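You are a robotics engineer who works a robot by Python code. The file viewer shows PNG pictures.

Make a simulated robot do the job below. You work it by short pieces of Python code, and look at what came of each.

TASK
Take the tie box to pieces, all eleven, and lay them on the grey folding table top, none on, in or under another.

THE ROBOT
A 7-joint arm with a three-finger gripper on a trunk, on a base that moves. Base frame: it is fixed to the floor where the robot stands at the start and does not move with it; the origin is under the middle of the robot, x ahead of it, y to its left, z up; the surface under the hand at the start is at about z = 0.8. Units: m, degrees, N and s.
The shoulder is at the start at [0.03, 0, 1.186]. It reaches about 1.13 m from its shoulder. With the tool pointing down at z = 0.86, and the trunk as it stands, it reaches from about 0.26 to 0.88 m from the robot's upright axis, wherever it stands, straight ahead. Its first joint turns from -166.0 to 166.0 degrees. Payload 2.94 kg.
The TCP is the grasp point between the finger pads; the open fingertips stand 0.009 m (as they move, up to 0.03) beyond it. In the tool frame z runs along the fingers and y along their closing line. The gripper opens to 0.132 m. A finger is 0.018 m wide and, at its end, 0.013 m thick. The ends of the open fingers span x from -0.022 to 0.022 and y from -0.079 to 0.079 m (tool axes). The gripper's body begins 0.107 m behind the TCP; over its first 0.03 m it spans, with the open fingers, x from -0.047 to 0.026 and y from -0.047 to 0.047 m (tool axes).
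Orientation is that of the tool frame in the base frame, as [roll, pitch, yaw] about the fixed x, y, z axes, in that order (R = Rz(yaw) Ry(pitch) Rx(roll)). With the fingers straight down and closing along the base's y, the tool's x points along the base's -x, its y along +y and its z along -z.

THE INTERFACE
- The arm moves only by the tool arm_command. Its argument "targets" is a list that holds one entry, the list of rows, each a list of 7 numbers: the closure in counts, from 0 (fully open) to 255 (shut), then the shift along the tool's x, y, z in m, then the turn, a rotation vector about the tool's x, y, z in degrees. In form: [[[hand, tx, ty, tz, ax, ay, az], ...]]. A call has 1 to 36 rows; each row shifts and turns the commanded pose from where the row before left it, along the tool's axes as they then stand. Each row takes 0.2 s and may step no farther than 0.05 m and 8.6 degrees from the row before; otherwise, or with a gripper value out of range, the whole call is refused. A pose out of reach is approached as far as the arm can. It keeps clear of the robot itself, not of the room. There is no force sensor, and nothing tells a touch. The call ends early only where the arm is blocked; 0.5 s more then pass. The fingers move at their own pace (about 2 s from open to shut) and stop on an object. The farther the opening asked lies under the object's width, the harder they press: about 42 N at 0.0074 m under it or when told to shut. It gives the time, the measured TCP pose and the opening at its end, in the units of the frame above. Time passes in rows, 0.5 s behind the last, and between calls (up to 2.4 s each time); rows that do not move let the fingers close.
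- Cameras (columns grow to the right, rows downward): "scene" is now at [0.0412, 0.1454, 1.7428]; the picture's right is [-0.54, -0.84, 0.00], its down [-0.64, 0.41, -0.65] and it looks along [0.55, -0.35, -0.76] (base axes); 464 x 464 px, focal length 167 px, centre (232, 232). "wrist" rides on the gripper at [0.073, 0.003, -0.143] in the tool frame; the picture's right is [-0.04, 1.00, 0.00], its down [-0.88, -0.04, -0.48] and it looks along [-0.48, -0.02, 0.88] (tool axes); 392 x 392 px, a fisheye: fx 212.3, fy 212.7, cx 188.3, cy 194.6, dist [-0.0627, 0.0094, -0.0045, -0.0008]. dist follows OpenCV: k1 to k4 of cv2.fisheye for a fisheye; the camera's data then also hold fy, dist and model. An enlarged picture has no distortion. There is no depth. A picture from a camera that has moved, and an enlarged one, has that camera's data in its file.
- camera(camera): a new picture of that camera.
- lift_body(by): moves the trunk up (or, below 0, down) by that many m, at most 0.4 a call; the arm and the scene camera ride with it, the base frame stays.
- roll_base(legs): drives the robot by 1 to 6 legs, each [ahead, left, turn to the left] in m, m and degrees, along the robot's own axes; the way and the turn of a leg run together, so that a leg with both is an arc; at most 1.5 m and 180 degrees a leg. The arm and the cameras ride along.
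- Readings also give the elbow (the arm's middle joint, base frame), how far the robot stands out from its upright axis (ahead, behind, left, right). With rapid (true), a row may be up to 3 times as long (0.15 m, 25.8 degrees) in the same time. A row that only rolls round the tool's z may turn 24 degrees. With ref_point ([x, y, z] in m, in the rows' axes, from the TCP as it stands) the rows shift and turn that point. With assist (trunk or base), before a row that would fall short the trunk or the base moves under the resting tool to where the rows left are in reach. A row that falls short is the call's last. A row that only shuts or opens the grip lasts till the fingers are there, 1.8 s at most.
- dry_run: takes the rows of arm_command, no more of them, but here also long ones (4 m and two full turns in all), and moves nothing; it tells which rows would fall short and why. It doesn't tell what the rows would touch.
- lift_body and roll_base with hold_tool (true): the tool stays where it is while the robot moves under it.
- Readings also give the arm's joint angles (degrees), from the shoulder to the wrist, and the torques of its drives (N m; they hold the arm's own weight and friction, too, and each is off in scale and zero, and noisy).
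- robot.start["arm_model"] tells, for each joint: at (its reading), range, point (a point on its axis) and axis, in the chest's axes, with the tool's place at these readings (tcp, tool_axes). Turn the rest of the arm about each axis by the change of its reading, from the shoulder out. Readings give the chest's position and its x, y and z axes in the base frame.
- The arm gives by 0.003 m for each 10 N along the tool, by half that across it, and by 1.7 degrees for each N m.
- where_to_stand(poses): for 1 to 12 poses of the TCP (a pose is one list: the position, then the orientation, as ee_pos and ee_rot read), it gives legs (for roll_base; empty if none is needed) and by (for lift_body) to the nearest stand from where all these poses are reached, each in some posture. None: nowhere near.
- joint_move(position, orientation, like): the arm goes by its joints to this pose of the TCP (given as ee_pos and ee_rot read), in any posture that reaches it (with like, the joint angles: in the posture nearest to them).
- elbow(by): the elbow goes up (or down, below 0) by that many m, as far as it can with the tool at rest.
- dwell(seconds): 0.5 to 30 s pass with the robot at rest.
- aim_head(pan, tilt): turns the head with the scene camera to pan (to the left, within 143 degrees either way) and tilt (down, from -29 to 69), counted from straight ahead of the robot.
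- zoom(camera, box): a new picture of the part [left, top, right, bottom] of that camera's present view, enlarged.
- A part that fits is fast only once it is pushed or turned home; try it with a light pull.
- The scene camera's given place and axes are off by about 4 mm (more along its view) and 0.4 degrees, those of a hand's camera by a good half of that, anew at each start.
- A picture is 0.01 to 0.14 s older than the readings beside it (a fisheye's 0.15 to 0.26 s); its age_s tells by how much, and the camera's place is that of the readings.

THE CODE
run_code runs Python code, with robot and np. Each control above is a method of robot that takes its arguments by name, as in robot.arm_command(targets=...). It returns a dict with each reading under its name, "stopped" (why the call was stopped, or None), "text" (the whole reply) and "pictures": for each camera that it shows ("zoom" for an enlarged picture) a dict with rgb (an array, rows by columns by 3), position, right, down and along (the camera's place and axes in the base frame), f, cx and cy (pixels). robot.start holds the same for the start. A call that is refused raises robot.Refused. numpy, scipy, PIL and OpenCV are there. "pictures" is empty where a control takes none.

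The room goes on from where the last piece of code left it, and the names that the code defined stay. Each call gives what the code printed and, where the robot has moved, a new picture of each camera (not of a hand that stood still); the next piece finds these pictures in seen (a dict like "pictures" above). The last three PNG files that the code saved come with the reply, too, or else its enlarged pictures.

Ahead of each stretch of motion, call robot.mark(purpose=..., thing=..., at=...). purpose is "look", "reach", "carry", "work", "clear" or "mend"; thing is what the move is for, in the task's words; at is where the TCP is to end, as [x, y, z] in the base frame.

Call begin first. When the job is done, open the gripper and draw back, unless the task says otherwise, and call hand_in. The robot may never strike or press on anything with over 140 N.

Request:
begin()

```text
The code runs in /workdir/runs/start0.
clock: 0.0
ee_pos: [0.3791, -0.3253, 1.0524]
ee_rot: [179.9, -0.1, 179.9]
grip_width: 0.1318
joint angles: [43.2, -1.0, 32.3, 102.9, 0.1, 45.8, -43.3]
joint torques: [-0.66, -20.02, -20.55, -11.3, 0.11, 0.03, -0.02]
elbow: [0.1389, -0.1003, 1.5777]
trunk travel left (down, up): [-0.25, 0.29]
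robot x, y, heading: [-0.0021, -0.0012, 0.1]
stands out: [0.444, 0.27, 0.27, 0.413]
chest position: [0.003, -0.0006, 1.1855]
chest axes: [[1.0, 0.0, -0.0028], [0.0, 1.0, 0.0012], [0.0028, -0.0012, 1.0]]
head pan, tilt: [-32.7, 49.0]
at 0 s; pictures: scene, wrist
```

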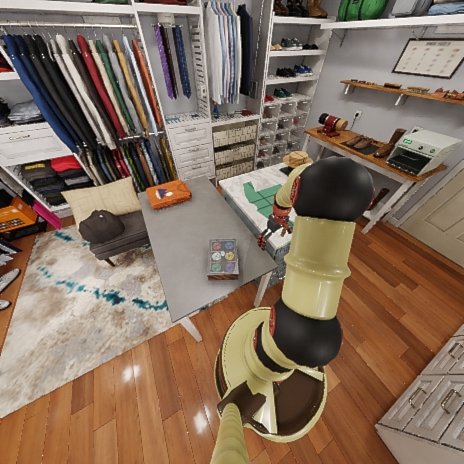

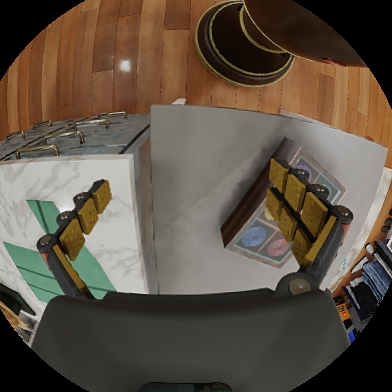

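```python
import numpy as np, cv2
from PIL import Image
print(robot.start.keys())
print(robot.start['arm_model'])
z=robot.zoom(camera='scene',box=[190,225,260,295])
p=z['pictures']['zoom']; print({k:v for k,v in p.items() if k!='rgb'}, p['rgb'].shape)
Image.fromarray(p['rgb']).resize((928,928),Image.LANCZOS).save('a.png')
Z1=p
z=robot.zoom(camera='scene',box=[120,160,300,340])
Z2=z['pictures']['zoom']
Image.fromarray(Z2['rgb']).resize((928,928),Image.LANCZOS).save('b.png')
z=robot.zoom(camera='wrist',box=[205,120,365,280])
Z3=z['pictures']['zoom']
Image.fromarray(Z3['rgb']).resize((928,928),Image.LANCZOS).save('c.png')
print(z['text'])
```

```text
dict_keys(['stopped', 'text', 'clock', 'ee_pos', 'ee_rot', 'grip_width', 'joint angles', 'joint torques', 'elbow', 'trunk travel left (down, up)', 'robot x, y, heading', 'stands out', 'chest position', 'chest axes', 'head pan, tilt', 'pictures', 'arm_model'])
{'at': [43.2, -1.02, 32.26, 102.88, 0.08, 45.8, -43.25], 'range': [[-164.0, 164.0], [-84.0, 118.0], [-26.0, 95.0], [2.0, 147.0], [-164.0, 164.0], [-115.0, 115.0], [-172.0, 172.0]], 'point': [[0.0272, 0.0012, -0.1769], [0.0267, 0.0015, 0.0011], [0.0231, 0.0045, 0.2247], [0.1331, -0.099, 0.3948], [0.2235, -0.1838, 0.333], [0.3709, -0.322, 0.1382], [0.3713, -0.3222, 0.0682]], 'axis': [[0.0028, -0.0012, -1.0], [0.6846, 0.729, 0.001], [0.6846, 0.729, 0.001], [0.6846, 0.729, 0.001], [0.5253, -0.4924, -0.694], [0.6852, 0.7283, 0.002], [0.0046, -0.0015, -1.0]], 'slides': [False, False, False, False, False, False, False], 'tcp': [0.3722, -0.3225, -0.1298], 'tool_axes': [[-1.0, 0.0, -0.0046], [0.0, 1.0, -0.0015], [0.0046, -0.0015, -1.0]]}
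{'position': array([0.0412, 0.1454, 1.7428]), 'right': array([-5.402e-01, -8.415e-01,  5.000e-04]), 'down': array([-0.6372,  0.4087, -0.6534]), 'along': array([ 0.5497, -0.3533, -0.757 ]), 'f': 1109.8, 'cx': 278.4, 'cy': 46.4, 'age_s': 0.035} (464, 464, 3)
1.46 times; it has an f, cx and cy of its own
at 0 s; pictures: a.png, b.png, c.png
```

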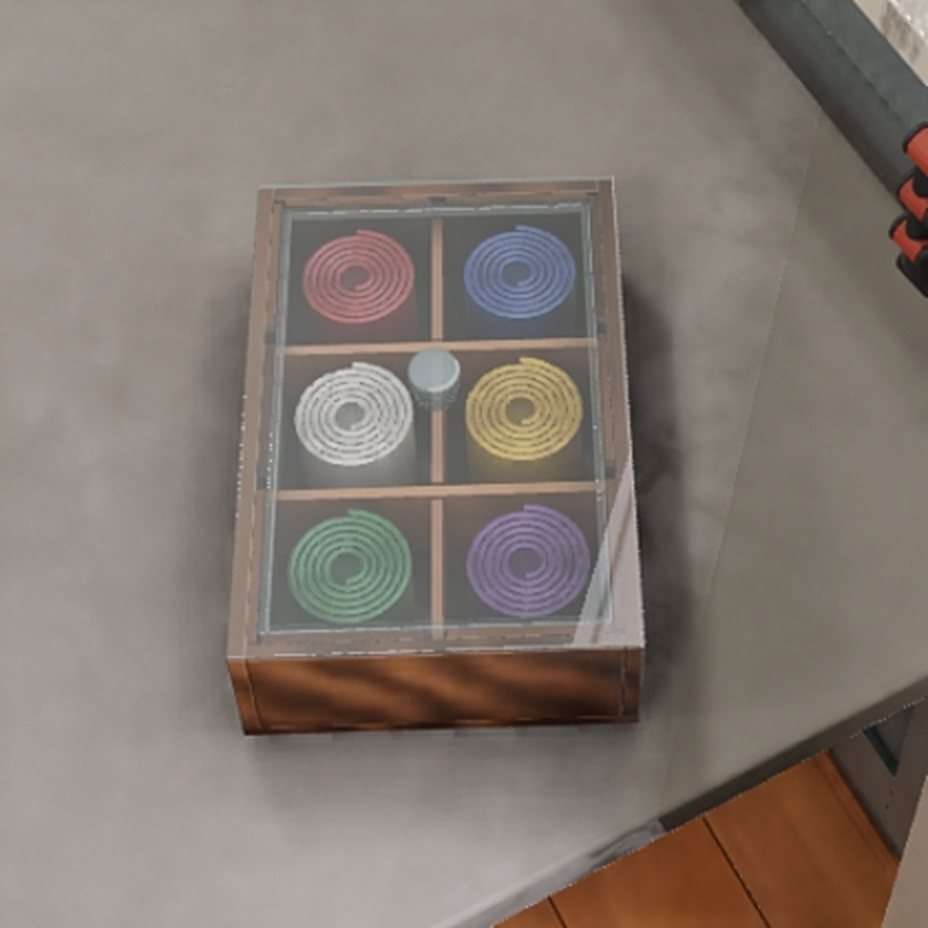

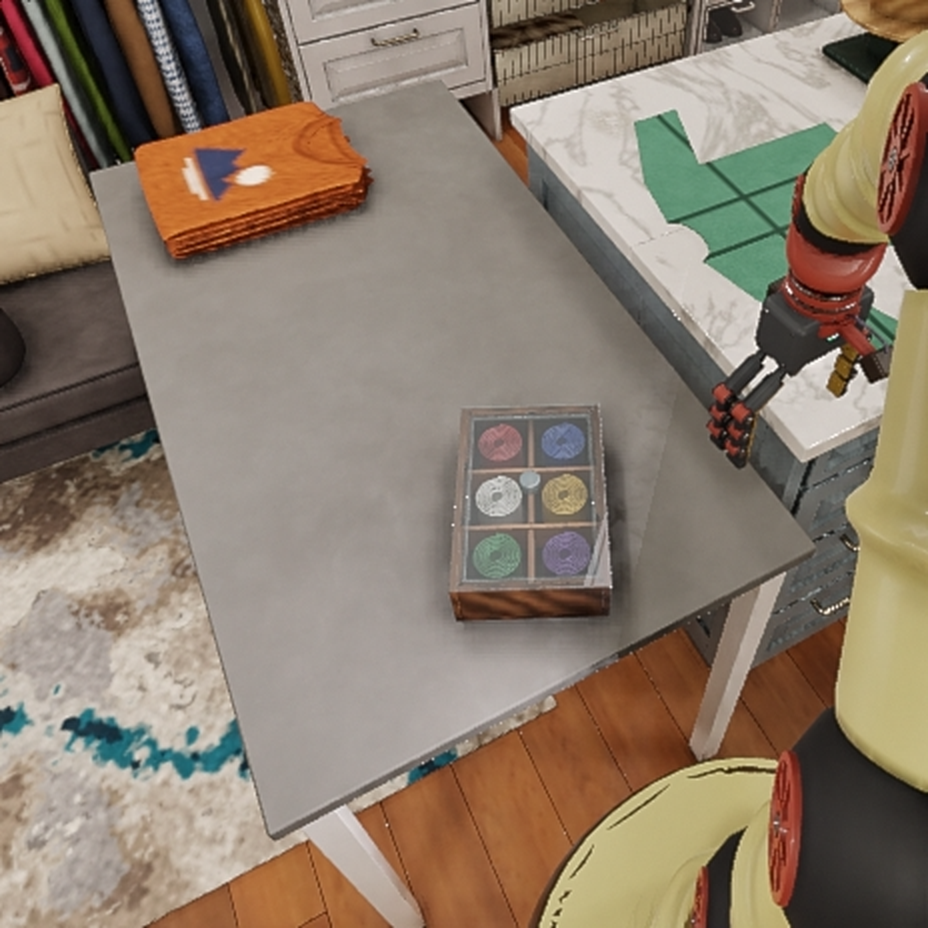

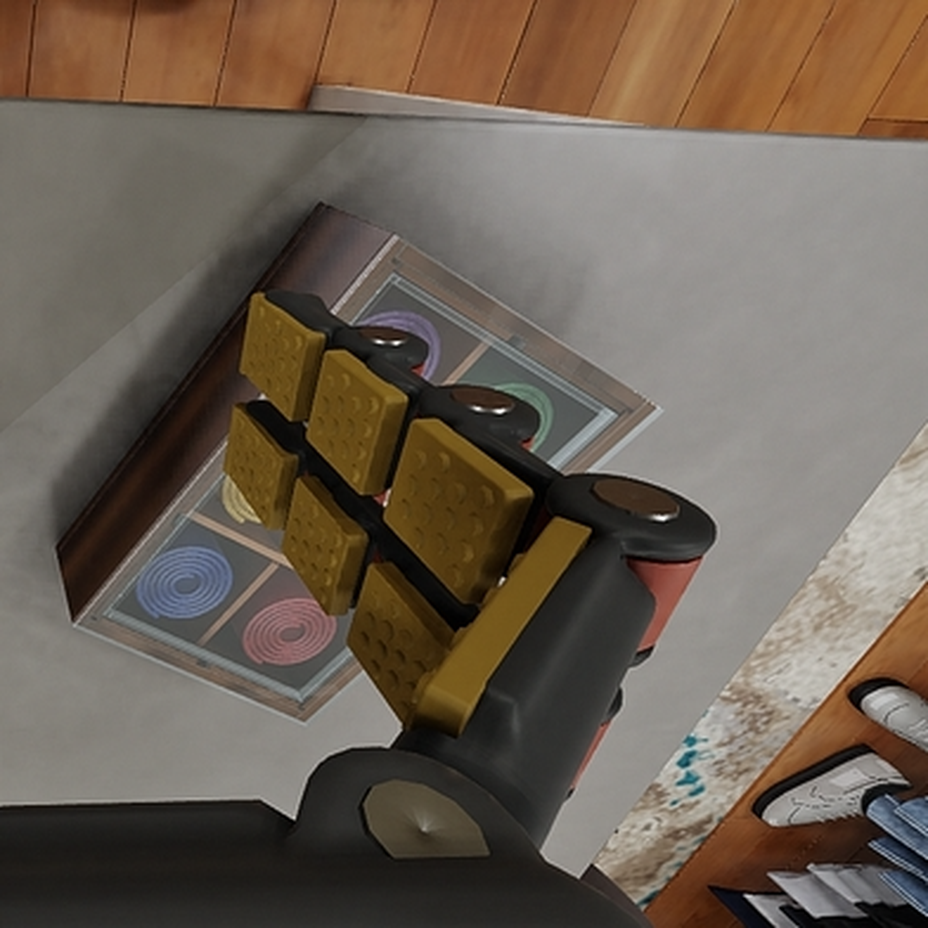

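```python
from scipy.spatial.transform import Rotation as Rot
def ray(p,u,v,s=1):
    u=(u+0.5)/s-0.5; v=(v+0.5)/s-0.5
    if p.get('model') and 'dist' in p and p['dist'] is not None:
        K=np.array([[p['f'],0,p['cx']],[0,p.get('fy',p['f']),p['cy']],[0,0,1.]])
        x,y=cv2.fisheye.undistortPoints(np.array([[[u,v]]],float),K,np.array(p['dist'],float))[0,0]
    else:
        x=(u-p['cx'])/p['f']; y=(v-p['cy'])/p.get('fy',p['f'])
    d=np.array(p['along'])+x*np.array(p['right'])+y*np.array(p['down'])
    return np.array(p['position'],float),d/np.linalg.norm(d)
def atz(p,u,v,z,s=1):
    o,d=ray(p,u,v,s); return o+d*(z-o[2])/d[2]
def tri(*rs):
    A=np.zeros((3,3));b=np.zeros(3)
    for o,d in rs:
        M=np.eye(3)-np.outer(d,d);A+=M;b+=M@o
    x=np.linalg.solve(A,b)
    return x,[round(float(np.linalg.norm(np.cross(x-o,d))),4) for o,d in rs]
def proj(p,X,s=1):
    X=np.array(X,float)-np.array(p['position'])
    c=np.array([X@p['right'],X@p['down'],X@p['along']])
    if p.get('model') and p.get('dist') is not None:
        K=np.array([[p['f'],0,p['cx']],[0,p.get('fy',p['f']),p['cy']],[0,0,1.]])
        uv=cv2.fisheye.distortPoints(np.array([[c[:2]/c[2]]]),K,np.array(p['dist'],float))[0,0]
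    else: uv=np.array([p['cx']+p['f']*c[0]/c[2],p['cy']+p.get('fy',p['f'])*c[1]/c[2]])
    return (uv+0.5)*s-0.5
np.set_printoptions(precision=4,suppress=True)
print({k:v for k,v in Z3.items() if k!='rgb'},Z3['rgb'].shape)
print({k:v for k,v in robot.start['pictures']['wrist'].items() if k!='rgb'})
s3=928/Z3['rgb'].shape[0]
for n,a,b in [('far-left',(260,186),(305,722)),('far-right',(613,176),(72,625)),('near-left',(227,657),(663,410)),('near-right',(645,646),(397,233)),('bot nr',(638,721),(320,203)),('blue',(518,273),(184,583)),('red',(356,277),(289,632))]:
    print(n,tri(ray(Z1,*a,2),ray(Z3,*b,s3)))
for n,a in [('nl',(272,835)),('nr',(815,548)),('fr',(441,80)),('fl',(90,172)),('shirt',(178,260)),('shirt',(372,205))]:
    print(n,atz(Z2,*a,0.8,2))
```

```text
{'position': array([ 0.3039, -0.3219,  1.1941]), 'right': array([ 0.043 ,  0.9991, -0.    ]), 'down': array([ 0.8795, -0.0378,  0.4743]), 'along': array([ 0.4739, -0.0205, -0.8803]), 'f': 310.9, 'cx': -24.7, 'cy': 180.4, 'age_s': 0.191} (392, 392, 3)
{'position': array([ 0.3039, -0.3219,  1.1941]), 'right': array([ 0.043 ,  0.9991, -0.    ]), 'down': array([ 0.8795, -0.0378,  0.4743]), 'along': array([ 0.4739, -0.0205, -0.8803]), 'f': 212.3, 'cx': 188.3, 'cy': 194.6, 'fy': 212.7, 'dist': array([-0.0627,  0.0094, -0.0045, -0.0008]), 'model': 'fisheye', 'age_s': 0.191}
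far-left (array([ 0.707 , -0.1045,  0.8655]), [0.0002, 0.0002])
far-right (array([ 0.6171, -0.2583,  0.865 ]), [0.0002, 0.0002])
near-left (array([0.4844, 0.0277, 0.869 ]), [0.0001, 0.0001])
near-right (array([ 0.3915, -0.1253,  0.8688]), [0.001, 0.001])
bot nr (array([ 0.3932, -0.125 ,  0.7939]), [0.0005, 0.0005])
blue (array([ 0.5995, -0.1904,  0.8518]), [0.0001, 0.0001])
red (array([ 0.6403, -0.1214,  0.8528]), [0.0001, 0.0001])
nl [0.3809 0.2852 0.8   ]
nr [ 0.3284 -0.3851  0.8   ]
fr [ 1.5368 -0.4839  0.8   ]
fl [1.6005 0.1886 0.8   ]
shirt [1.278  0.1225 0.8   ]
shirt [ 1.239  -0.2005  0.8   ]
at 0 s; pictures: none, as the robot has not moved
```

```python
def zoom(cam,box,name=None,size=928):
    p=robot.zoom(camera=cam,box=box)['pictures']['zoom']
    if name: Image.fromarray(p['rgb']).resize((size,size),Image.LANCZOS).save(name)
    p['s']=size/p['rgb'].shape[0]
    return p
Z4=zoom('wrist',[225,210,295,280],'a.png')
Z5=zoom('scene',[205,236,241,272],'b.png')
Z6=zoom('scene',[250,205,304,259],'c.png')
```

```text
at 0 s; pictures: a.png, b.png, c.png
```

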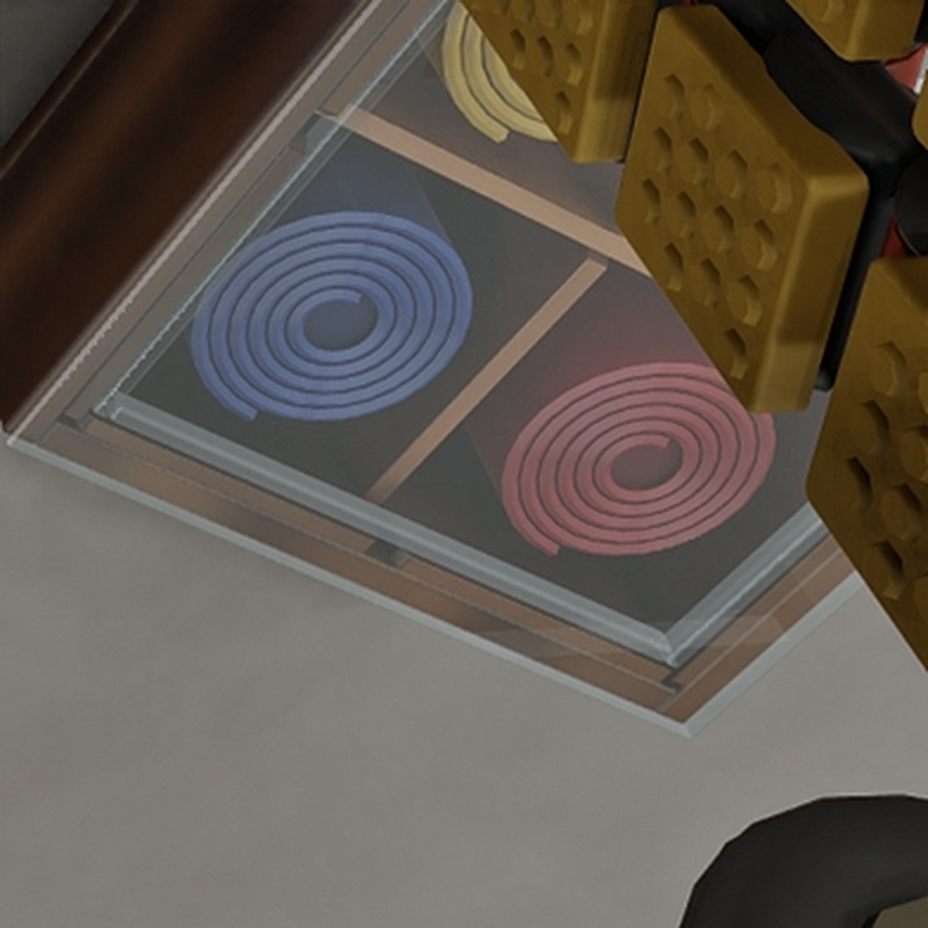

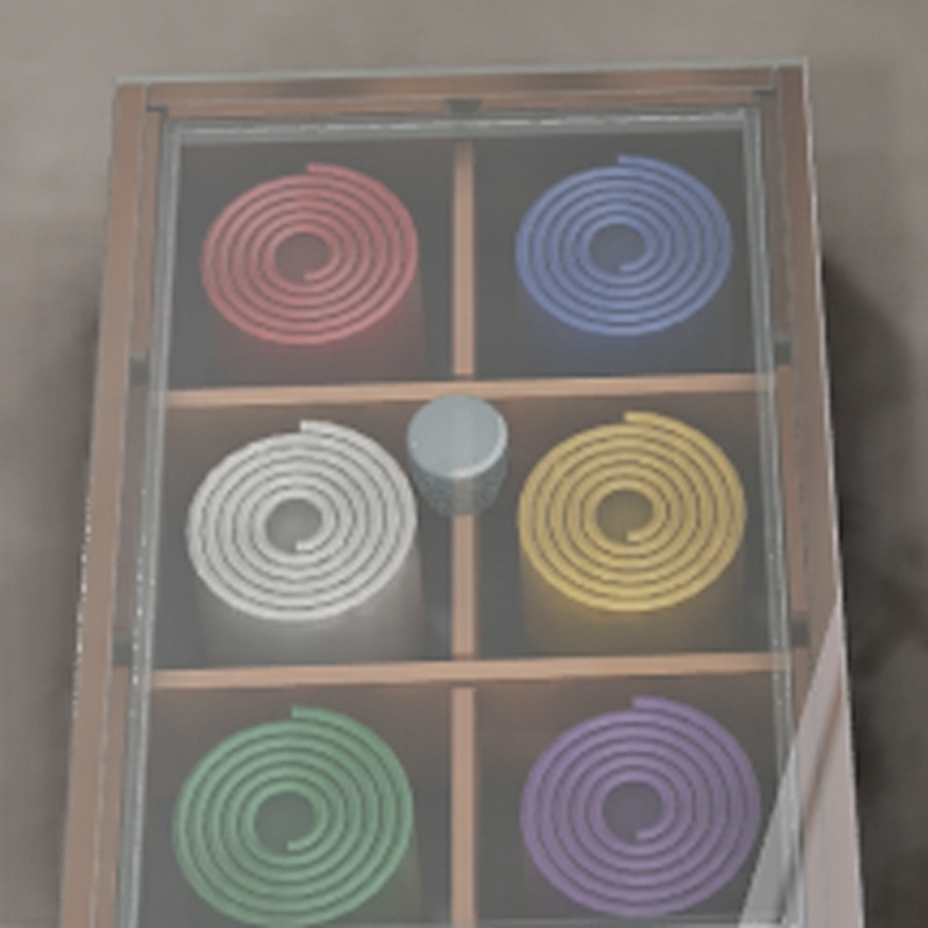

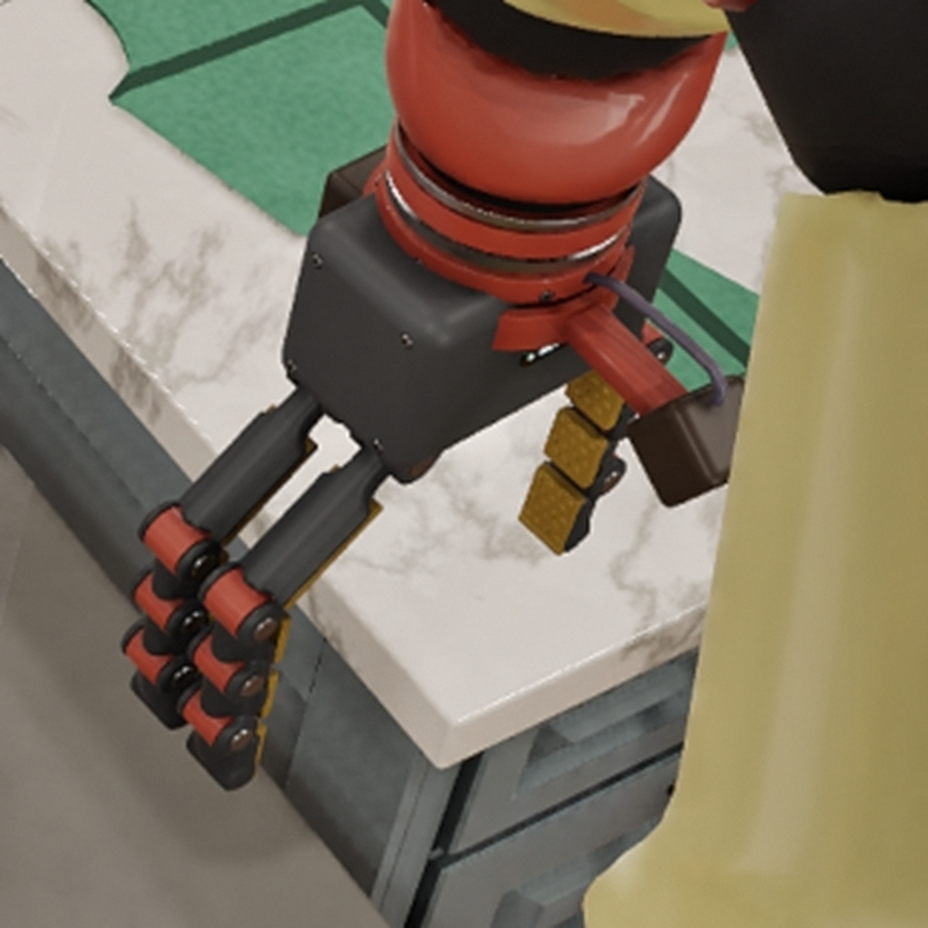

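```python
def r(p,u,v): return ray(p,u,v,p['s'])
Z1['s']=2;Z2['s']=2;Z3['s']=s3
for n,a,b in [('blue tail',(620,157),(254,418)),('red tail',(309,164),(556,553)),('yellow tail',(626,413),(505,138)),('blue in',(620,267),(358,298)),('red in',(307,277),(668,443)),('long div gap',(463,375),(598,261)),('lid fr',(806,58),(5,441)),('lid fl',(115,76),(690,736)),('slot',(462,104),(387,552))]:
    print(n,tri(r(Z5,*a),r(Z4,*b)))
# short divider line height: for z's, compare lines
for z in [0.825,0.83,0.835,0.84,0.845,0.85]:
    a=atz(Z5,463,381,z,Z5['s']); b1=atz(Z4,360,134,z,Z4['s']); b2=atz(Z4,630,265,z,Z4['s'])
    print(z,a,np.cross(b2-b1,a-b1)[2]/np.linalg.norm(b2-b1))
for z in [0.867,0.88,0.89,0.895,0.90]:
    print(z,atz(Z5,458,436,z,Z5['s']),atz(Z5,460,480,z,Z5['s']), np.linalg.norm(atz(Z5,408,436,z,Z5['s'])-atz(Z5,508,436,z,Z5['s'])))
C=np.array([atz(Z1,*a,0.867,2) for a in [(260,186),(613,176),(645,646),(227,657)]]);print(C,C.mean(0))
print('tie d',np.linalg.norm(atz(Z5,516,247,0.852,Z5['s'])-atz(Z5,731,247,0.852,Z5['s'])))
```

```text
blue tail (array([ 0.6222, -0.2045,  0.8553]), [0.0004, 0.0004])
red tail (array([ 0.6635, -0.1357,  0.8555]), [0.0004, 0.0004])
yellow tail (array([ 0.5534, -0.1634,  0.8557]), [0.0002, 0.0002])
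blue in (array([ 0.5929, -0.1862,  0.854 ]), [0.0001, 0.0001])
red in (array([ 0.6323, -0.1177,  0.8558]), [0.0004, 0.0004])
long div gap (array([ 0.5887, -0.1373,  0.8499]), [0.0001, 0.0001])
lid fr (array([ 0.6163, -0.2581,  0.8661]), [0.0002, 0.0002])
lid fl (array([ 0.7073, -0.1039,  0.8676]), [0.0007, 0.0007])
slot (array([ 0.6531, -0.1759,  0.8637]), [0.0002, 0.0002])
0.825 [ 0.6022 -0.1442  0.825 ] -0.006662478944589516
0.83 [ 0.5992 -0.1426  0.83  ] -0.005377230879052758
0.835 [ 0.5961 -0.141   0.835 ] -0.004091982813516039
0.84 [ 0.5931 -0.1395  0.84  ] -0.002806734747979272
0.845 [ 0.59   -0.1379  0.845 ] -0.0015214866824426318
0.85 [ 0.5869 -0.1363  0.85  ] -0.0002362386169058087
0.867 [ 0.5634 -0.1217  0.867 ] [ 0.5523 -0.1157  0.867 ] 0.02419740539987191
0.88 [ 0.5557 -0.1178  0.88  ] [ 0.5447 -0.1118  0.88  ] 0.023838229480485862
0.89 [ 0.5497 -0.1147  0.89  ] [ 0.5389 -0.1089  0.89  ] 0.02356194031172727
0.895 [ 0.5467 -0.1132  0.895 ] [ 0.536  -0.1074  0.895 ] 0.023423795727348044
0.9 [ 0.5437 -0.1117  0.9   ] [ 0.533  -0.1059  0.9   ] 0.02328565114296882
[[ 0.7061 -0.1042  0.867 ]
 [ 0.6156 -0.2572  0.867 ]
 [ 0.3932 -0.1258  0.867 ]
 [ 0.4855  0.0275  0.867 ]] [ 0.5501 -0.1149  0.867 ]
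tie d 0.054787343219651626
at 0 s; pictures: none, as the robot has not moved
```

```python
from scipy.spatial.transform import Slerp
S={'last':robot.start,'hand':0}
def pose():
    l=S['last']; return np.array(l['ee_pos'],float),Rot.from_euler('xyz',l['ee_rot'],degrees=True)
def down(yaw,tilt=0,axis=None):
    R=Rot.from_euler('xyz',[180,0,yaw],degrees=True)
    if tilt: R=Rot.from_rotvec(np.radians(tilt)*np.array(axis,float)/np.linalg.norm(axis))*R
    return R
def plan(wps,blend=0.04,step=0.045,ang=7.5,end=0.3,start=0.4,hand=None,p0=None,R0=None):
    """wps: (pos,R or None,hand or None[,step]); corners rounded, eased ends"""
    if p0 is None: p0,R0=pose()
    P=[p0];Rs=[R0];H=[];ST=[]
    h=S['hand'] if hand is None else hand
    for w in wps:
        P.append(np.array(w[0],float));Rs.append(w[1] if w[1] is not None else Rs[-1])
        if len(w)>2 and w[2] is not None: h=w[2]
        H.append(h);ST.append(w[3] if len(w)>3 else step)
    n=len(wps); N=200
    t=np.linspace(0,n,n*N+1); P=np.array(P)
    X=np.stack([np.interp(t,np.arange(n+1),P[:,k]) for k in range(3)],1)
    L=np.linalg.norm(np.diff(P,axis=0),axis=1)
    for i in range(1,n):
        if L[i-1]<1e-6 or L[i]<1e-6: continue
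        b=min(blend,0.5*L[i-1],0.5*L[i]); ta=i-b/L[i-1]; tb=i+b/L[i]
        A=P[i]+(P[i-1]-P[i])*b/L[i-1]; B=P[i]+(P[i+1]-P[i])*b/L[i]
        m=(t>=ta)&(t<=tb); s=np.where(t[m]<i,0.5*(t[m]-ta)/(i-ta+1e-12),0.5+0.5*(t[m]-i)/(tb-i+1e-12))[:,None]
        X[m]=(1-s)**2*A+2*s*(1-s)*P[i]+s**2*B
    RR=Slerp(np.arange(n+1),Rot.concatenate(Rs))(t)
    seg=np.minimum(t[:-1].astype(int),n-1)
    dp=np.linalg.norm(np.diff(X,axis=0),axis=1); da=np.degrees((RR[:-1].inv()*RR[1:]).magnitude())
    c=np.maximum(dp/np.array(ST)[seg],da/ang)+1e-9
    s=np.r_[0,np.cumsum(c)]; sm=0.5*(s[1:]+s[:-1])
    v=np.minimum(1,np.minimum(np.sqrt(start**2+sm*0.6),np.sqrt(end**2+(s[-1]-sm)*0.5)))
    T=np.r_[0,np.cumsum(c/v)]; k=max(1,int(np.ceil(T[-1])))
    tt=np.interp(np.linspace(0,T[-1],k+1)[1:],T,t)
    Xs=np.stack([np.interp(tt,t,X[:,j]) for j in range(3)],1); Rk=Slerp(np.arange(n+1),Rot.concatenate(Rs))(np.clip(tt,0,n))
    rows=[];p,R=p0,R0
    for j in range(k):
        hh=H[min(n-1,int(np.ceil(tt[j]-1e-9))-1)]
        rows.append([float(hh)]+[float(a) for a in R.inv().apply(Xs[j]-p)]+[float(a) for a in np.degrees((R.inv()*Rk[j]).as_rotvec())])
        p,R=Xs[j],Rk[j]
    return rows
def show(l):
    print('pos',l['ee_pos'],'rot',l['ee_rot'],'w',l['grip_width'],'stopped',l['stopped'],'q',l['joint angles'],'tq',l['joint torques'])
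def send(rows,**kw):
    for i in range(0,len(rows),36):
        l=robot.arm_command(targets=[rows[i:i+36]],**kw); S['last']=l; S['hand']=rows[i:i+36][-1][0]
        if l['stopped']: print(l['text']); break
    show(l); return l
def go(wps,**kw): return send(plan(wps,**kw))
def grip(h): return send([[float(h),0,0,0,0,0,0]])
def dry(rows): print(len(rows),robot.dry_run(targets=[rows[:36]])['text'])
def cnt(w): return round(255*(1-w/0.132))
YB=180-30.6
tgt=[0.550,-0.115,0.965]
rows=plan([([0.53,-0.14,1.02],down(YB),cnt(0.056)),(tgt,None,None)])
dry(rows)
robot.mark(purpose='reach',thing='lid of the tie box',at=tgt)
l=send(rows); print(l['text'])
```

```text
9 every row is in reach
pos [0.548, -0.114, 0.966] rot [-179.8, 0.1, 149.4] w 0.0557 stopped None q [12.5, 10.9, 35.0, 94.8, -0.2, 39.0, 18.3] tq [-0.65, -25.05, -21.1, -11.26, 0.14, 0.03, 0.01]
clock: 3.0
ee_pos: [0.548, -0.114, 0.966]
ee_rot: [-179.8, 0.1, 149.4]
grip_width: 0.0557
joint angles: [12.5, 10.9, 35.0, 94.8, -0.2, 39.0, 18.3]
joint torques: [-0.65, -25.05, -21.1, -11.26, 0.14, 0.03, 0.01]
elbow: [0.2575, -0.0503, 1.5318]
joints allow a turn about the tool's z of: [150.0, -190.0]
trunk travel left (down, up): [-0.25, 0.29]
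robot x, y, heading: [-0.0021, -0.0012, 0.1]
stands out: [0.608, 0.27, 0.271, 0.27]
chest position: [0.0054, 0.0, 1.1854]
chest axes: [[1.0, 0.0, -0.0043], [0.0, 1.0, -0.0001], [0.0043, 0.0001, 1.0]]
head pan, tilt: [-32.7, 49.0]
at 3 s; pictures: scene, wrist
```

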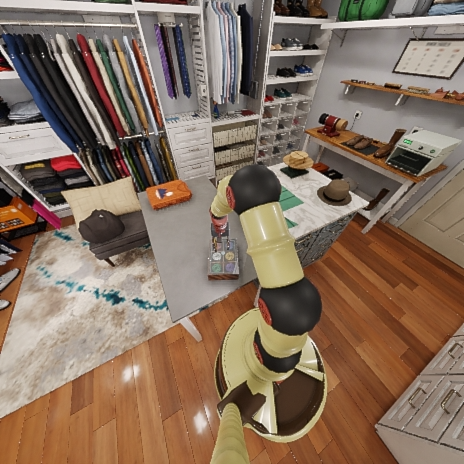

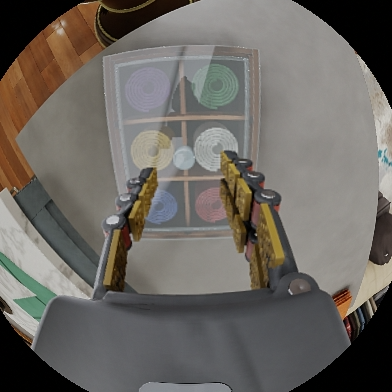

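```python
W1=zoom('wrist',[95,35,285,225],'a.png')
S1=zoom('scene',[200,222,250,272],'b.png')
W2=zoom('wrist',[130,120,260,250],'c.png')
print(W1['position'],S1['position'])
```

```text
[ 0.4849 -0.0748  1.11  ] [0.0437 0.1476 1.7426]
at 3 s; pictures: a.png, b.png, c.png
```

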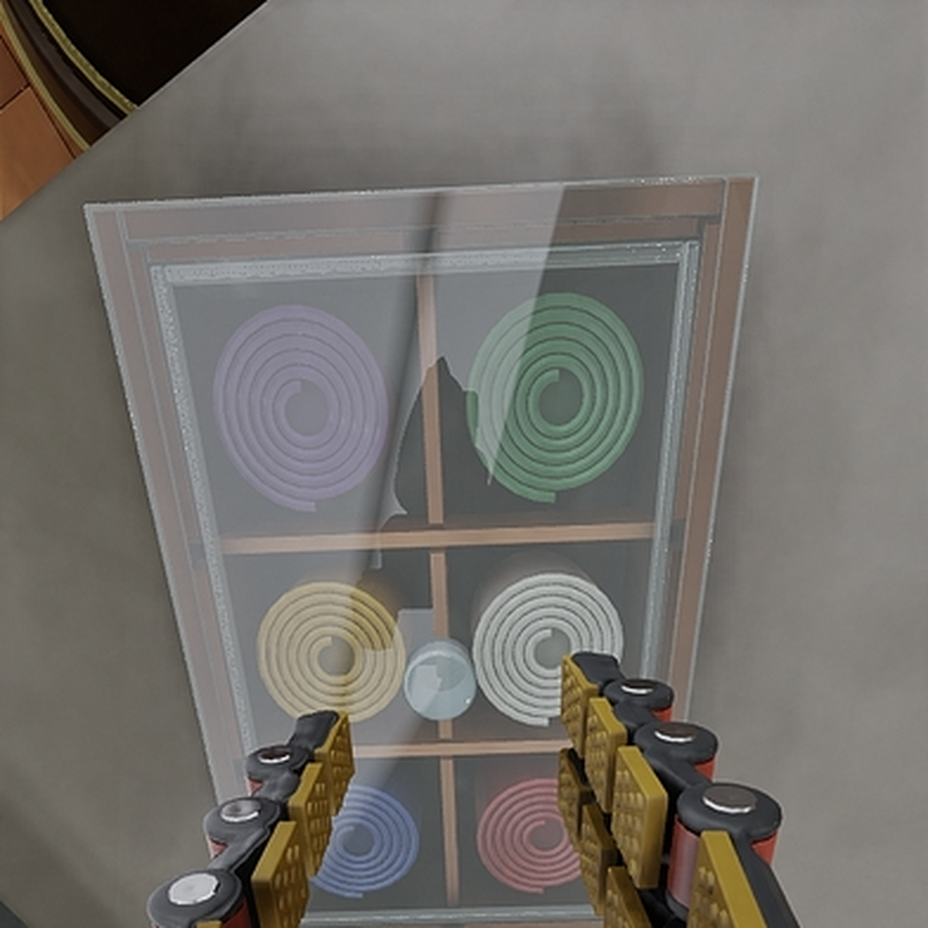

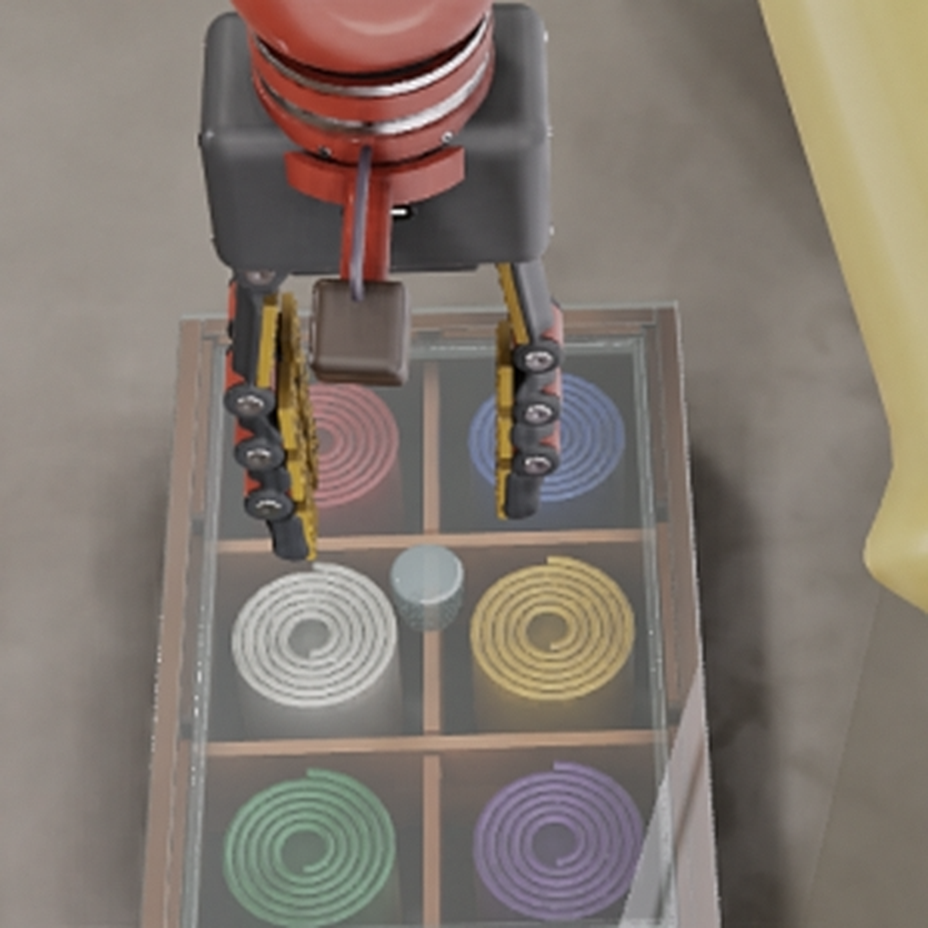

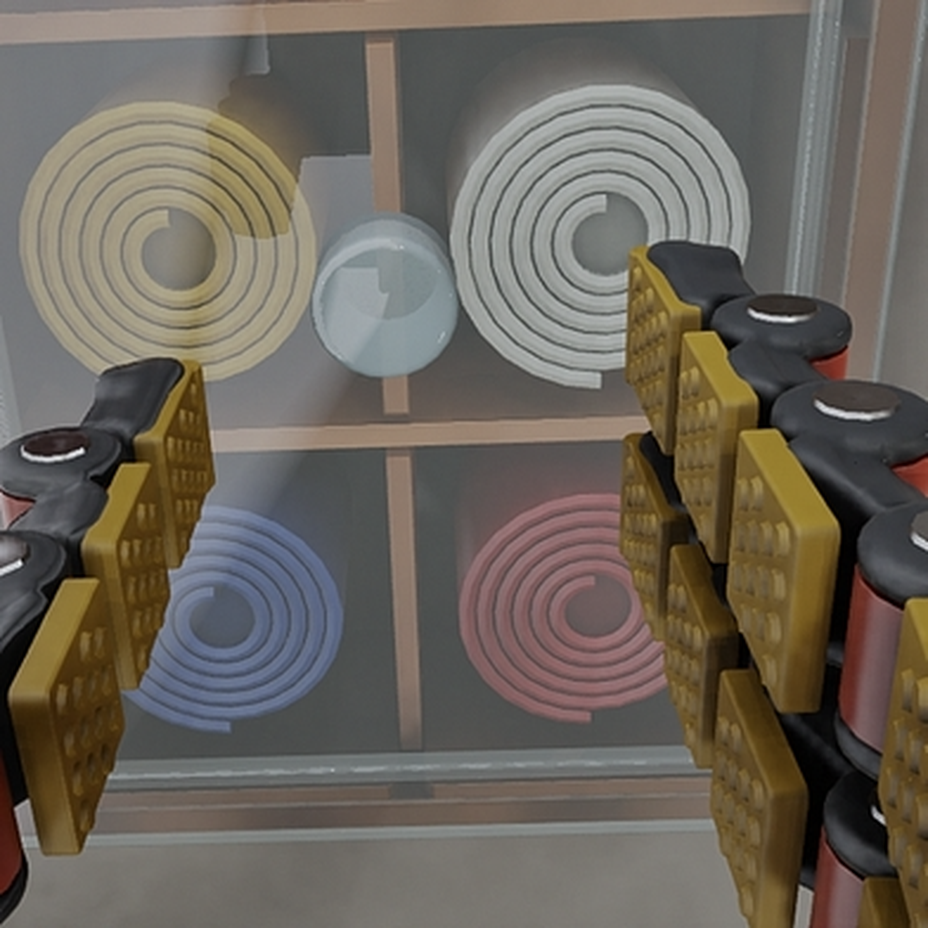

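```python
def totool(X):
    p,R=pose(); return R.inv().apply(np.array(X)-p)
def toolplane(p,u,v,k,val):
    o,d=r(p,u,v); P,R=pose(); o=R.inv().apply(o-P); d=R.inv().apply(d); return o+d*(val-o[k])/d[k]
print('knob',atz(W2,386,306,0.89,W2['s']),tri(r(W2,386,306),r(S1,426,574)))
for n,a,b,c in [('blue tail',(229,728),(254,418),(620,157)),('red tail',(591,720),(556,553),(309,164)),('gap',(397,414),(598,261),(463,375))]:
    print(n,tri(r(W2,*a),r(Z4,*b)),tri(r(W2,*a),r(Z4,*b),r(Z5,*c)))
print('lid nr',tri(r(W1,84,204),r(Z3,397,233)),'lid nl',tri(r(W1,759,177),r(Z3,663,410)))
w=0.0557
for n,a,y in [('R1 tip +x',(629,251),w/2),('R1 tip -x',(627,368),w/2),('R2 tip +x',(624,440),w/2),('R2 tip -x',(621,550),w/2),('R1 pad base +x',(668,322),w/2),('R1 pad base -x',(667,455),w/2),('T tip +x',(203,364),-w/2),('T tip -x',(215,476),-w/2),('T base +x',(161,438),-w/2),('T base -x',(178,567),-w/2)]:
    print(n,toolplane(W2,*a,1,y))
print(toolplane(W2,629,251,0,0.022),toolplane(W2,725,247,0,0.022),toolplane(W2,203,364,0,0.009),toolplane(W2,108,372,0,0.009))
print('tri tip',totool(tri(r(W2,629,251),r(S1,317,560))[0]),totool(tri(r(W2,203,364),r(S1,498,519))[0]))
```

```text
knob [ 0.5457 -0.1201  0.89  ] (array([ 0.5444, -0.1151,  0.8982]), [0.0034, 0.0034])
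blue tail (array([ 0.6144, -0.2076,  0.8642]), [0.0, 0.0]) (array([ 0.6168, -0.2058,  0.8616]), [0.0033, 0.0009, 0.004])
red tail (array([ 0.6559, -0.1401,  0.8635]), [0.0003, 0.0003]) (array([ 0.6601, -0.1379,  0.859 ]), [0.0036, 0.0002, 0.0034])
gap (array([ 0.5786, -0.1399,  0.8567]), [0.0041, 0.0041]) (array([ 0.5817, -0.1381,  0.8547]), [0.0059, 0.0034, 0.0043])
lid nr (array([ 0.3888, -0.129 ,  0.8746]), [0.0003, 0.0003]) lid nl (array([0.4809, 0.022 , 0.8746]), [0.0004, 0.0004])
R1 tip +x [0.0191 0.0278 0.0351]
R1 tip -x [0.0031 0.0278 0.0335]
R2 tip +x [-0.008   0.0278  0.0342]
R2 tip -x [-0.0255  0.0278  0.0336]
R1 pad base +x [0.0203 0.0278 0.004 ]
R1 pad base -x [0.0053 0.0278 0.0007]
T tip +x [ 0.0114 -0.0278  0.0201]
T tip -x [-0.0037 -0.0278  0.0188]
T base +x [ 0.015  -0.0278 -0.0105]
T base -x [-0.0003 -0.0278 -0.0112]
[0.022  0.0264 0.0257] [0.022  0.0385 0.0256] [ 0.009  -0.029   0.0265] [ 0.009  -0.0412  0.025 ]
tri tip [0.0174 0.031  0.0385] [ 0.0123 -0.0258  0.0224]
at 3 s; pictures: none, as the robot has not moved
```

```python
from scipy.optimize import least_squares
for p in (Z1,Z2,Z5,Z6,S1): p['cam']='scene'
for p in (Z3,Z4,W1,W2): p['cam']='wrist'
OBS=[]
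def add(p,d):
    for k,v in d.items(): OBS.append((p,k,v))
add(Z1,{'lfl':(260,186),'lfr':(613,176),'lnl':(227,657),'lnr':(645,646),'bnr':(638,721)})
add(Z3,{'lfl':(305,722),'lfr':(72,625),'lnl':(663,410),'lnr':(397,233),'bnr':(320,203)})
add(Z4,{'blue':(250,420),'red':(553,556),'yellow':(502,142),'lfr':(5,441),'lfl':(690,736)})
add(Z5,{'blue':(620,155),'red':(309,162),'yellow':(626,411),'white':(302,420),'green':(293,705),'purple':(635,696),'knob':(458,436),'lfr':(806,58),'lfl':(115,76)})
add(W1,{'lnr':(84,204),'lnl':(759,177),'purple':(315,511),'green':(555,502),'white':(547,725)})
add(W2,{'white':(601,388),'blue':(229,731),'red':(591,723),'knob':(386,306)})
add(S1,{'knob':(426,574),'lfl':(180,318),'lfr':(678,301)})
P1=pose()
FOBS=[] # (pic,pose,x,y,zkey,uv)
for uv,x,y in [((629,251),.022,w/2),((627,368),.004,w/2),((624,440),-.004,w/2),((621,550),-.022,w/2),((203,364),.009,-w/2),((215,476),-.009,-w/2)]: FOBS.append((W2,P1,x,y,'z56',uv))
FOBS.append((S1,P1,.022,w/2,'z56',(317,560)));FOBS.append((S1,P1,.009,-w/2,'z56',(498,519)))
CAL={'scene':np.zeros(6),'wrist':np.zeros(6)}
def corr(p,c=None):
    c=CAL[p['cam']] if c is None else c
    M=np.array([p['right'],p['down'],p['along']],float).T
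    q=dict(p); q['position']=np.array(p['position'])+M@c[:3]; M2=M@Rot.from_rotvec(c[3:]).as_matrix()
    q['right'],q['down'],q['along']=M2.T; return q
def BA(verbose=True):
    names=sorted({o[1] for o in OBS}); zk=sorted({f[4] for f in FOBS})
    X0=[]
    for n in names:
        rs=[r(p,*uv) for p,k,uv in OBS if k==n]
        X0.append(tri(*rs)[0] if len(rs)>1 else rs[0][0]+rs[0][1]*0.2)
    x0=np.r_[np.zeros(12),np.ravel(X0),[0.026]*len(zk)]
    def res(x,out=False):
        c={'scene':x[:6],'wrist':x[6:12]}; X=dict(zip(names,x[12:12+3*len(names)].reshape(-1,3))); Z=dict(zip(zk,x[12+3*len(names):]))
        e=[];cache={}
        def one(p,Y,uv,sig):
            if id(p) not in cache: cache[id(p)]=corr(p,c[p['cam']])
            q=cache[id(p)]; d=np.linalg.norm(Y-q['position'])
            return (proj(q,Y,p['s'])-uv)/(p['f']*p['s'])*d/sig
        for p,k,uv in OBS: e+=list(one(p,X[k],np.array(uv),0.0006))
        for p,(P,R),a,b,k,uv in FOBS: e+=list(one(p,P+R.apply([a,b,Z[k]]),np.array(uv),0.0008))
        e+=list(x[:3]/[.004,.004,.006])+list(x[3:6]/np.radians(.4))+list(x[6:9]/[.0022,.0022,.0033])+list(x[9:12]/np.radians(.25))
        return (c,X,Z,np.array(e)) if out else np.array(e)
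    sol=least_squares(res,x0,loss='soft_l1',x_scale=0.01)
    c,X,Z,e=res(sol.x,True); CAL.update(c)
    if verbose:
        for k in c: print(k,c[k][:3],np.degrees(c[k][3:]))
        for k in X: print(k,X[k])
        print(Z,'rms',np.sqrt((e**2).mean()),'max',abs(e).max())
    return X,Z,e
X,Z,e=BA()
print(np.round(e,1))
```

```text
scene [0.0011 0.0003 0.0042] [0.1329 0.2312 0.2727]
wrist [ 0.0009  0.0002 -0.0008] [-0.1114  0.0782  0.0964]
blue [ 0.6157 -0.207   0.8655]
bnr [ 0.3916 -0.1273  0.8026]
green [ 0.5226 -0.0583  0.8641]
knob [ 0.5441 -0.1172  0.9001]
lfl [ 0.6996 -0.1078  0.8761]
lfr [ 0.6084 -0.2589  0.8769]
lnl [0.4818 0.0229 0.8765]
lnr [ 0.3898 -0.1276  0.876 ]
purple [ 0.4816 -0.1261  0.8638]
red [ 0.657  -0.1394  0.8654]
white [ 0.5905 -0.0993  0.8635]
yellow [ 0.5488 -0.1662  0.8653]
{'z56': np.float64(0.025915670958680092)} rms 0.6196425086772189 max 3.6563061302491757
[-1.   0.2  0.4  0.1  0.3  0.   0.2  0.6 -0.4 -0.4  1.2  3.7  0.2  0.6
  0.1 -0.1  0.1  0.5 -0.1 -0.5  0.  -0.1 -0.1  0.1  0.  -0.1 -0.4  0.1
 -1.3 -1.8  0.  -0.4 -0.  -0.4 -0.  -0.1 -0.  -0.  -0.1 -0.   0.2 -0.1
 -0.4 -0.  -0.1  0.1  0.4  0.9 -0.1  0.1  0.2  0.2  0.2 -0.1 -0.1 -0.
  0.3  0.2 -0.3 -0.2  0.1 -0.3 -0.  -0.6  0.1 -0.   0.5  0.   0.4 -1.3
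 -0.2  0.6  0.1 -0.8 -0.3  1.9 -0.1 -1.  -0.2  0.  -0.1 -0.4  0.5  1.4
 -0.   0.1 -0.5 -0.1  0.3  0.1  0.7  0.3  0.6  0.7  0.4  0.1 -0.2 -0.4
  0.3  0.4]
at 3 s; pictures: none, as the robot has not moved
```

```python
YB=180-31.1
tgt=[0.5447,-0.1177,0.911]
robot.mark(purpose='reach',thing='lid of the tie box',at=tgt)
rows=plan([(tgt,down(YB),cnt(0.045))],step=0.03)
rows+=[[float(cnt(0.012)),0,0,0,0,0,0]]
l=send(rows)
W3=zoom('wrist',[130,120,260,250],'a.png');W3['cam']='wrist'
```

```text
pos [0.5438, -0.118, 0.9098] rot [179.8, -0.1, 148.7] w 0.0227 stopped None q [13.1, 15.1, 37.8, 93.7, 0.5, 33.3, 17.6] tq [-1.27, -26.83, -21.69, -10.09, 0.19, -0.14, 0.08]
at 6 s; pictures: scene, wrist, a.png
```

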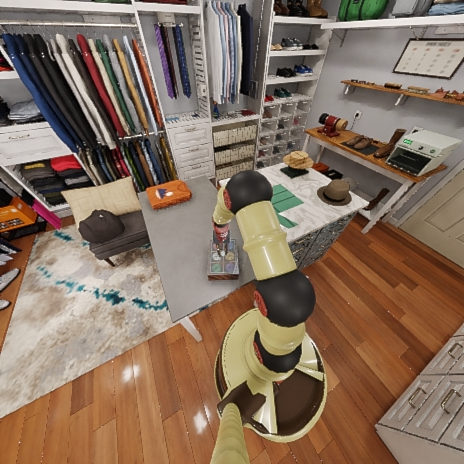

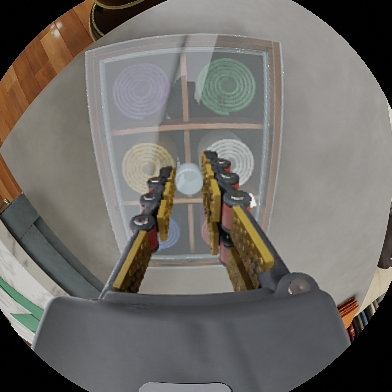

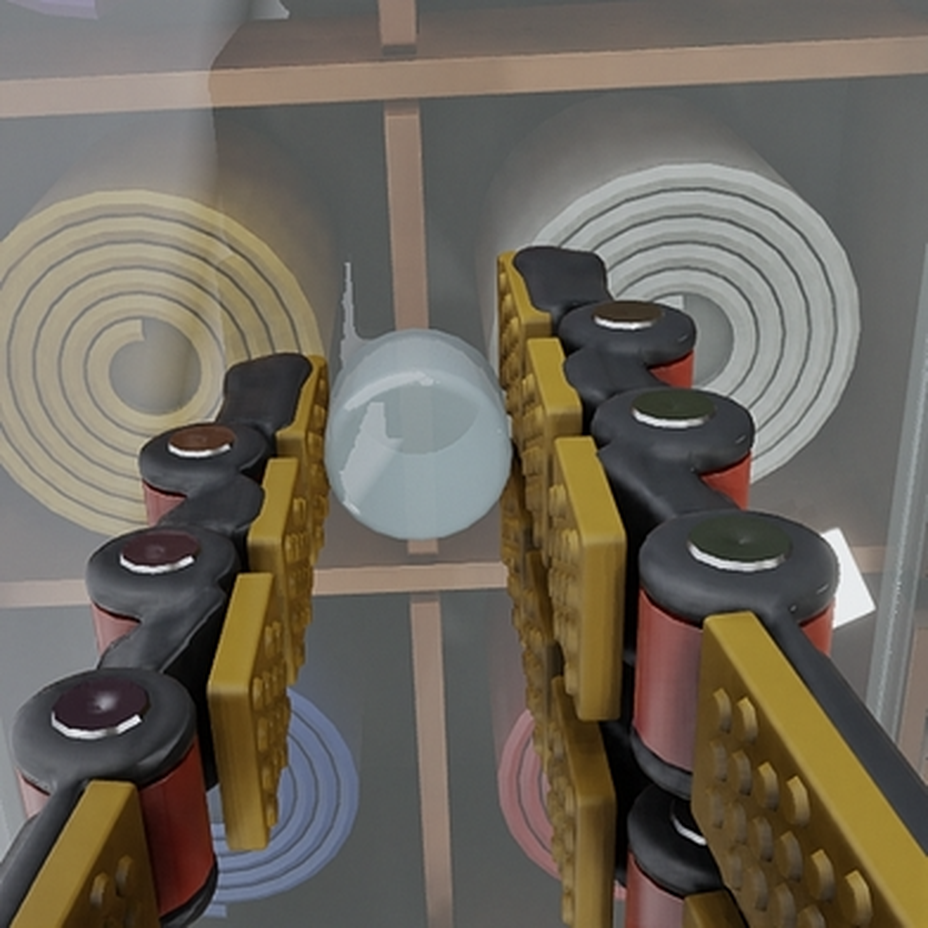

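```python
P3=pose()
W4=zoom('wrist',[80,25,290,235],'b.png');W4['cam']='wrist'
p,R=pose()
tgt=[0.705,0.128,0.868]
robot.mark(purpose='carry',thing='lid of the tie box',at=[0.705,0.128,0.846])
rows=plan([(p+[0,0,0.03],R,None,0.015),(p+[0,0,0.075],R,None,0.035),([0.705,0.128,0.975],down(175.5),None),(tgt,None,None,0.035)],blend=0.04)
dry(rows)
l=send(rows)
S2=zoom('scene',[150,200,250,300],'a.png');S2['cam']='scene'
```

```text
14 every row is in reach
pos [0.7048, 0.1286, 0.868] rot [-179.9, 0.0, 175.8] w 0.0227 stopped None q [-10.8, 38.5, 28.9, 68.3, -0.1, 43.9, 15.0] tq [-0.24, -37.83, -25.12, -12.25, 0.23, -0.09, 0.01]
at 9 s; pictures: scene, wrist, b.png, a.png
```

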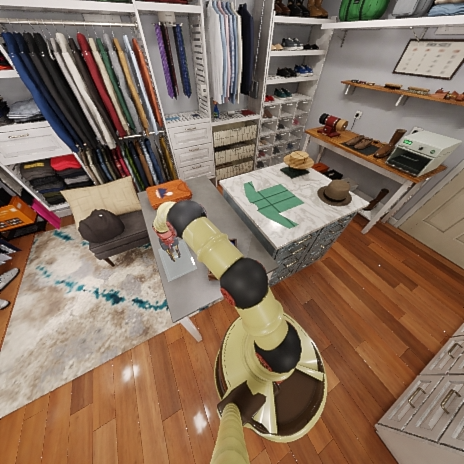

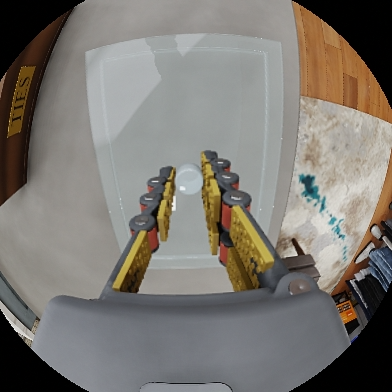

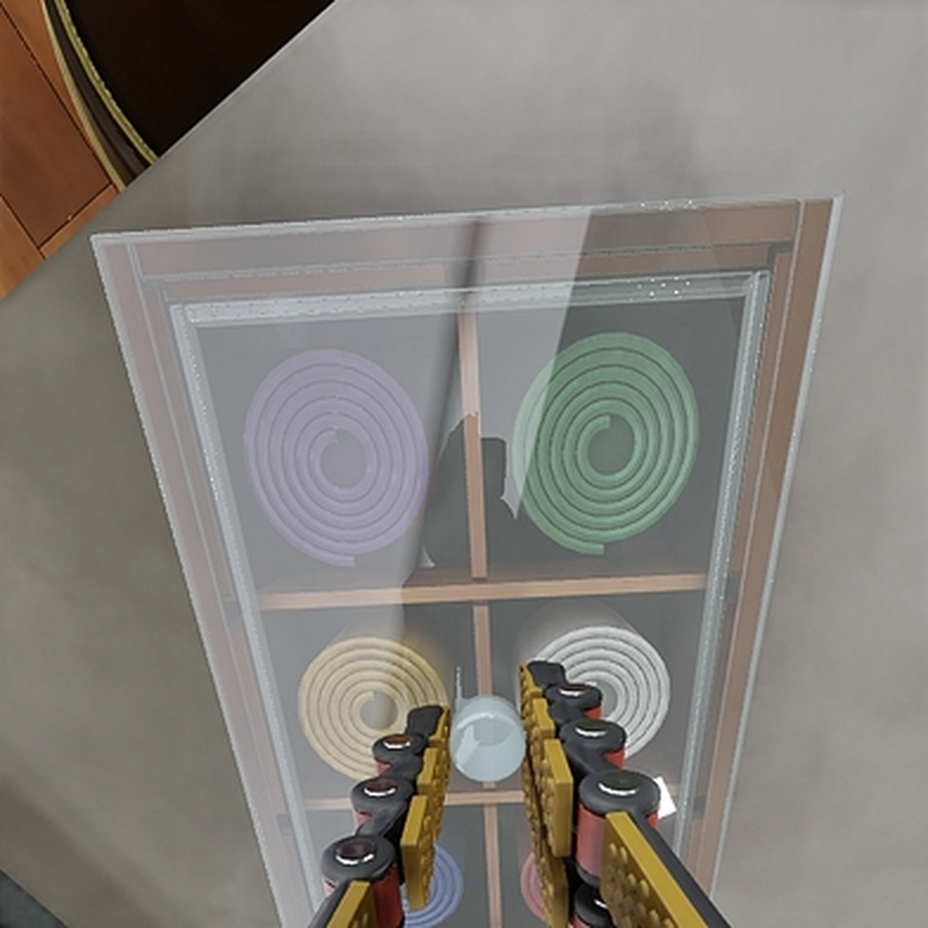

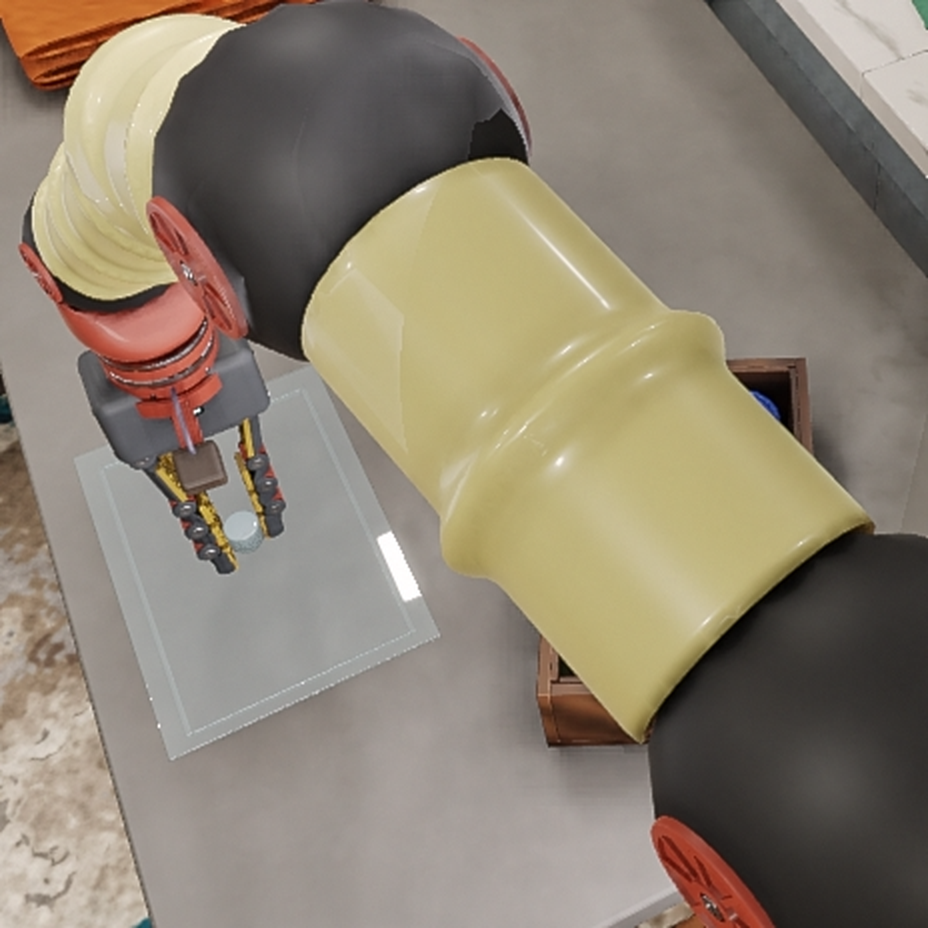

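```python
W5=zoom('wrist',[0,10,200,210],'a.png');W5['cam']='wrist'
W6=zoom('wrist',[75,30,135,90],'b.png');W6['cam']='wrist'
S3=zoom('scene',[160,258,204,302],'c.png');S3['cam']='scene'
```

```text
at 9 s; pictures: a.png, b.png, c.png
```

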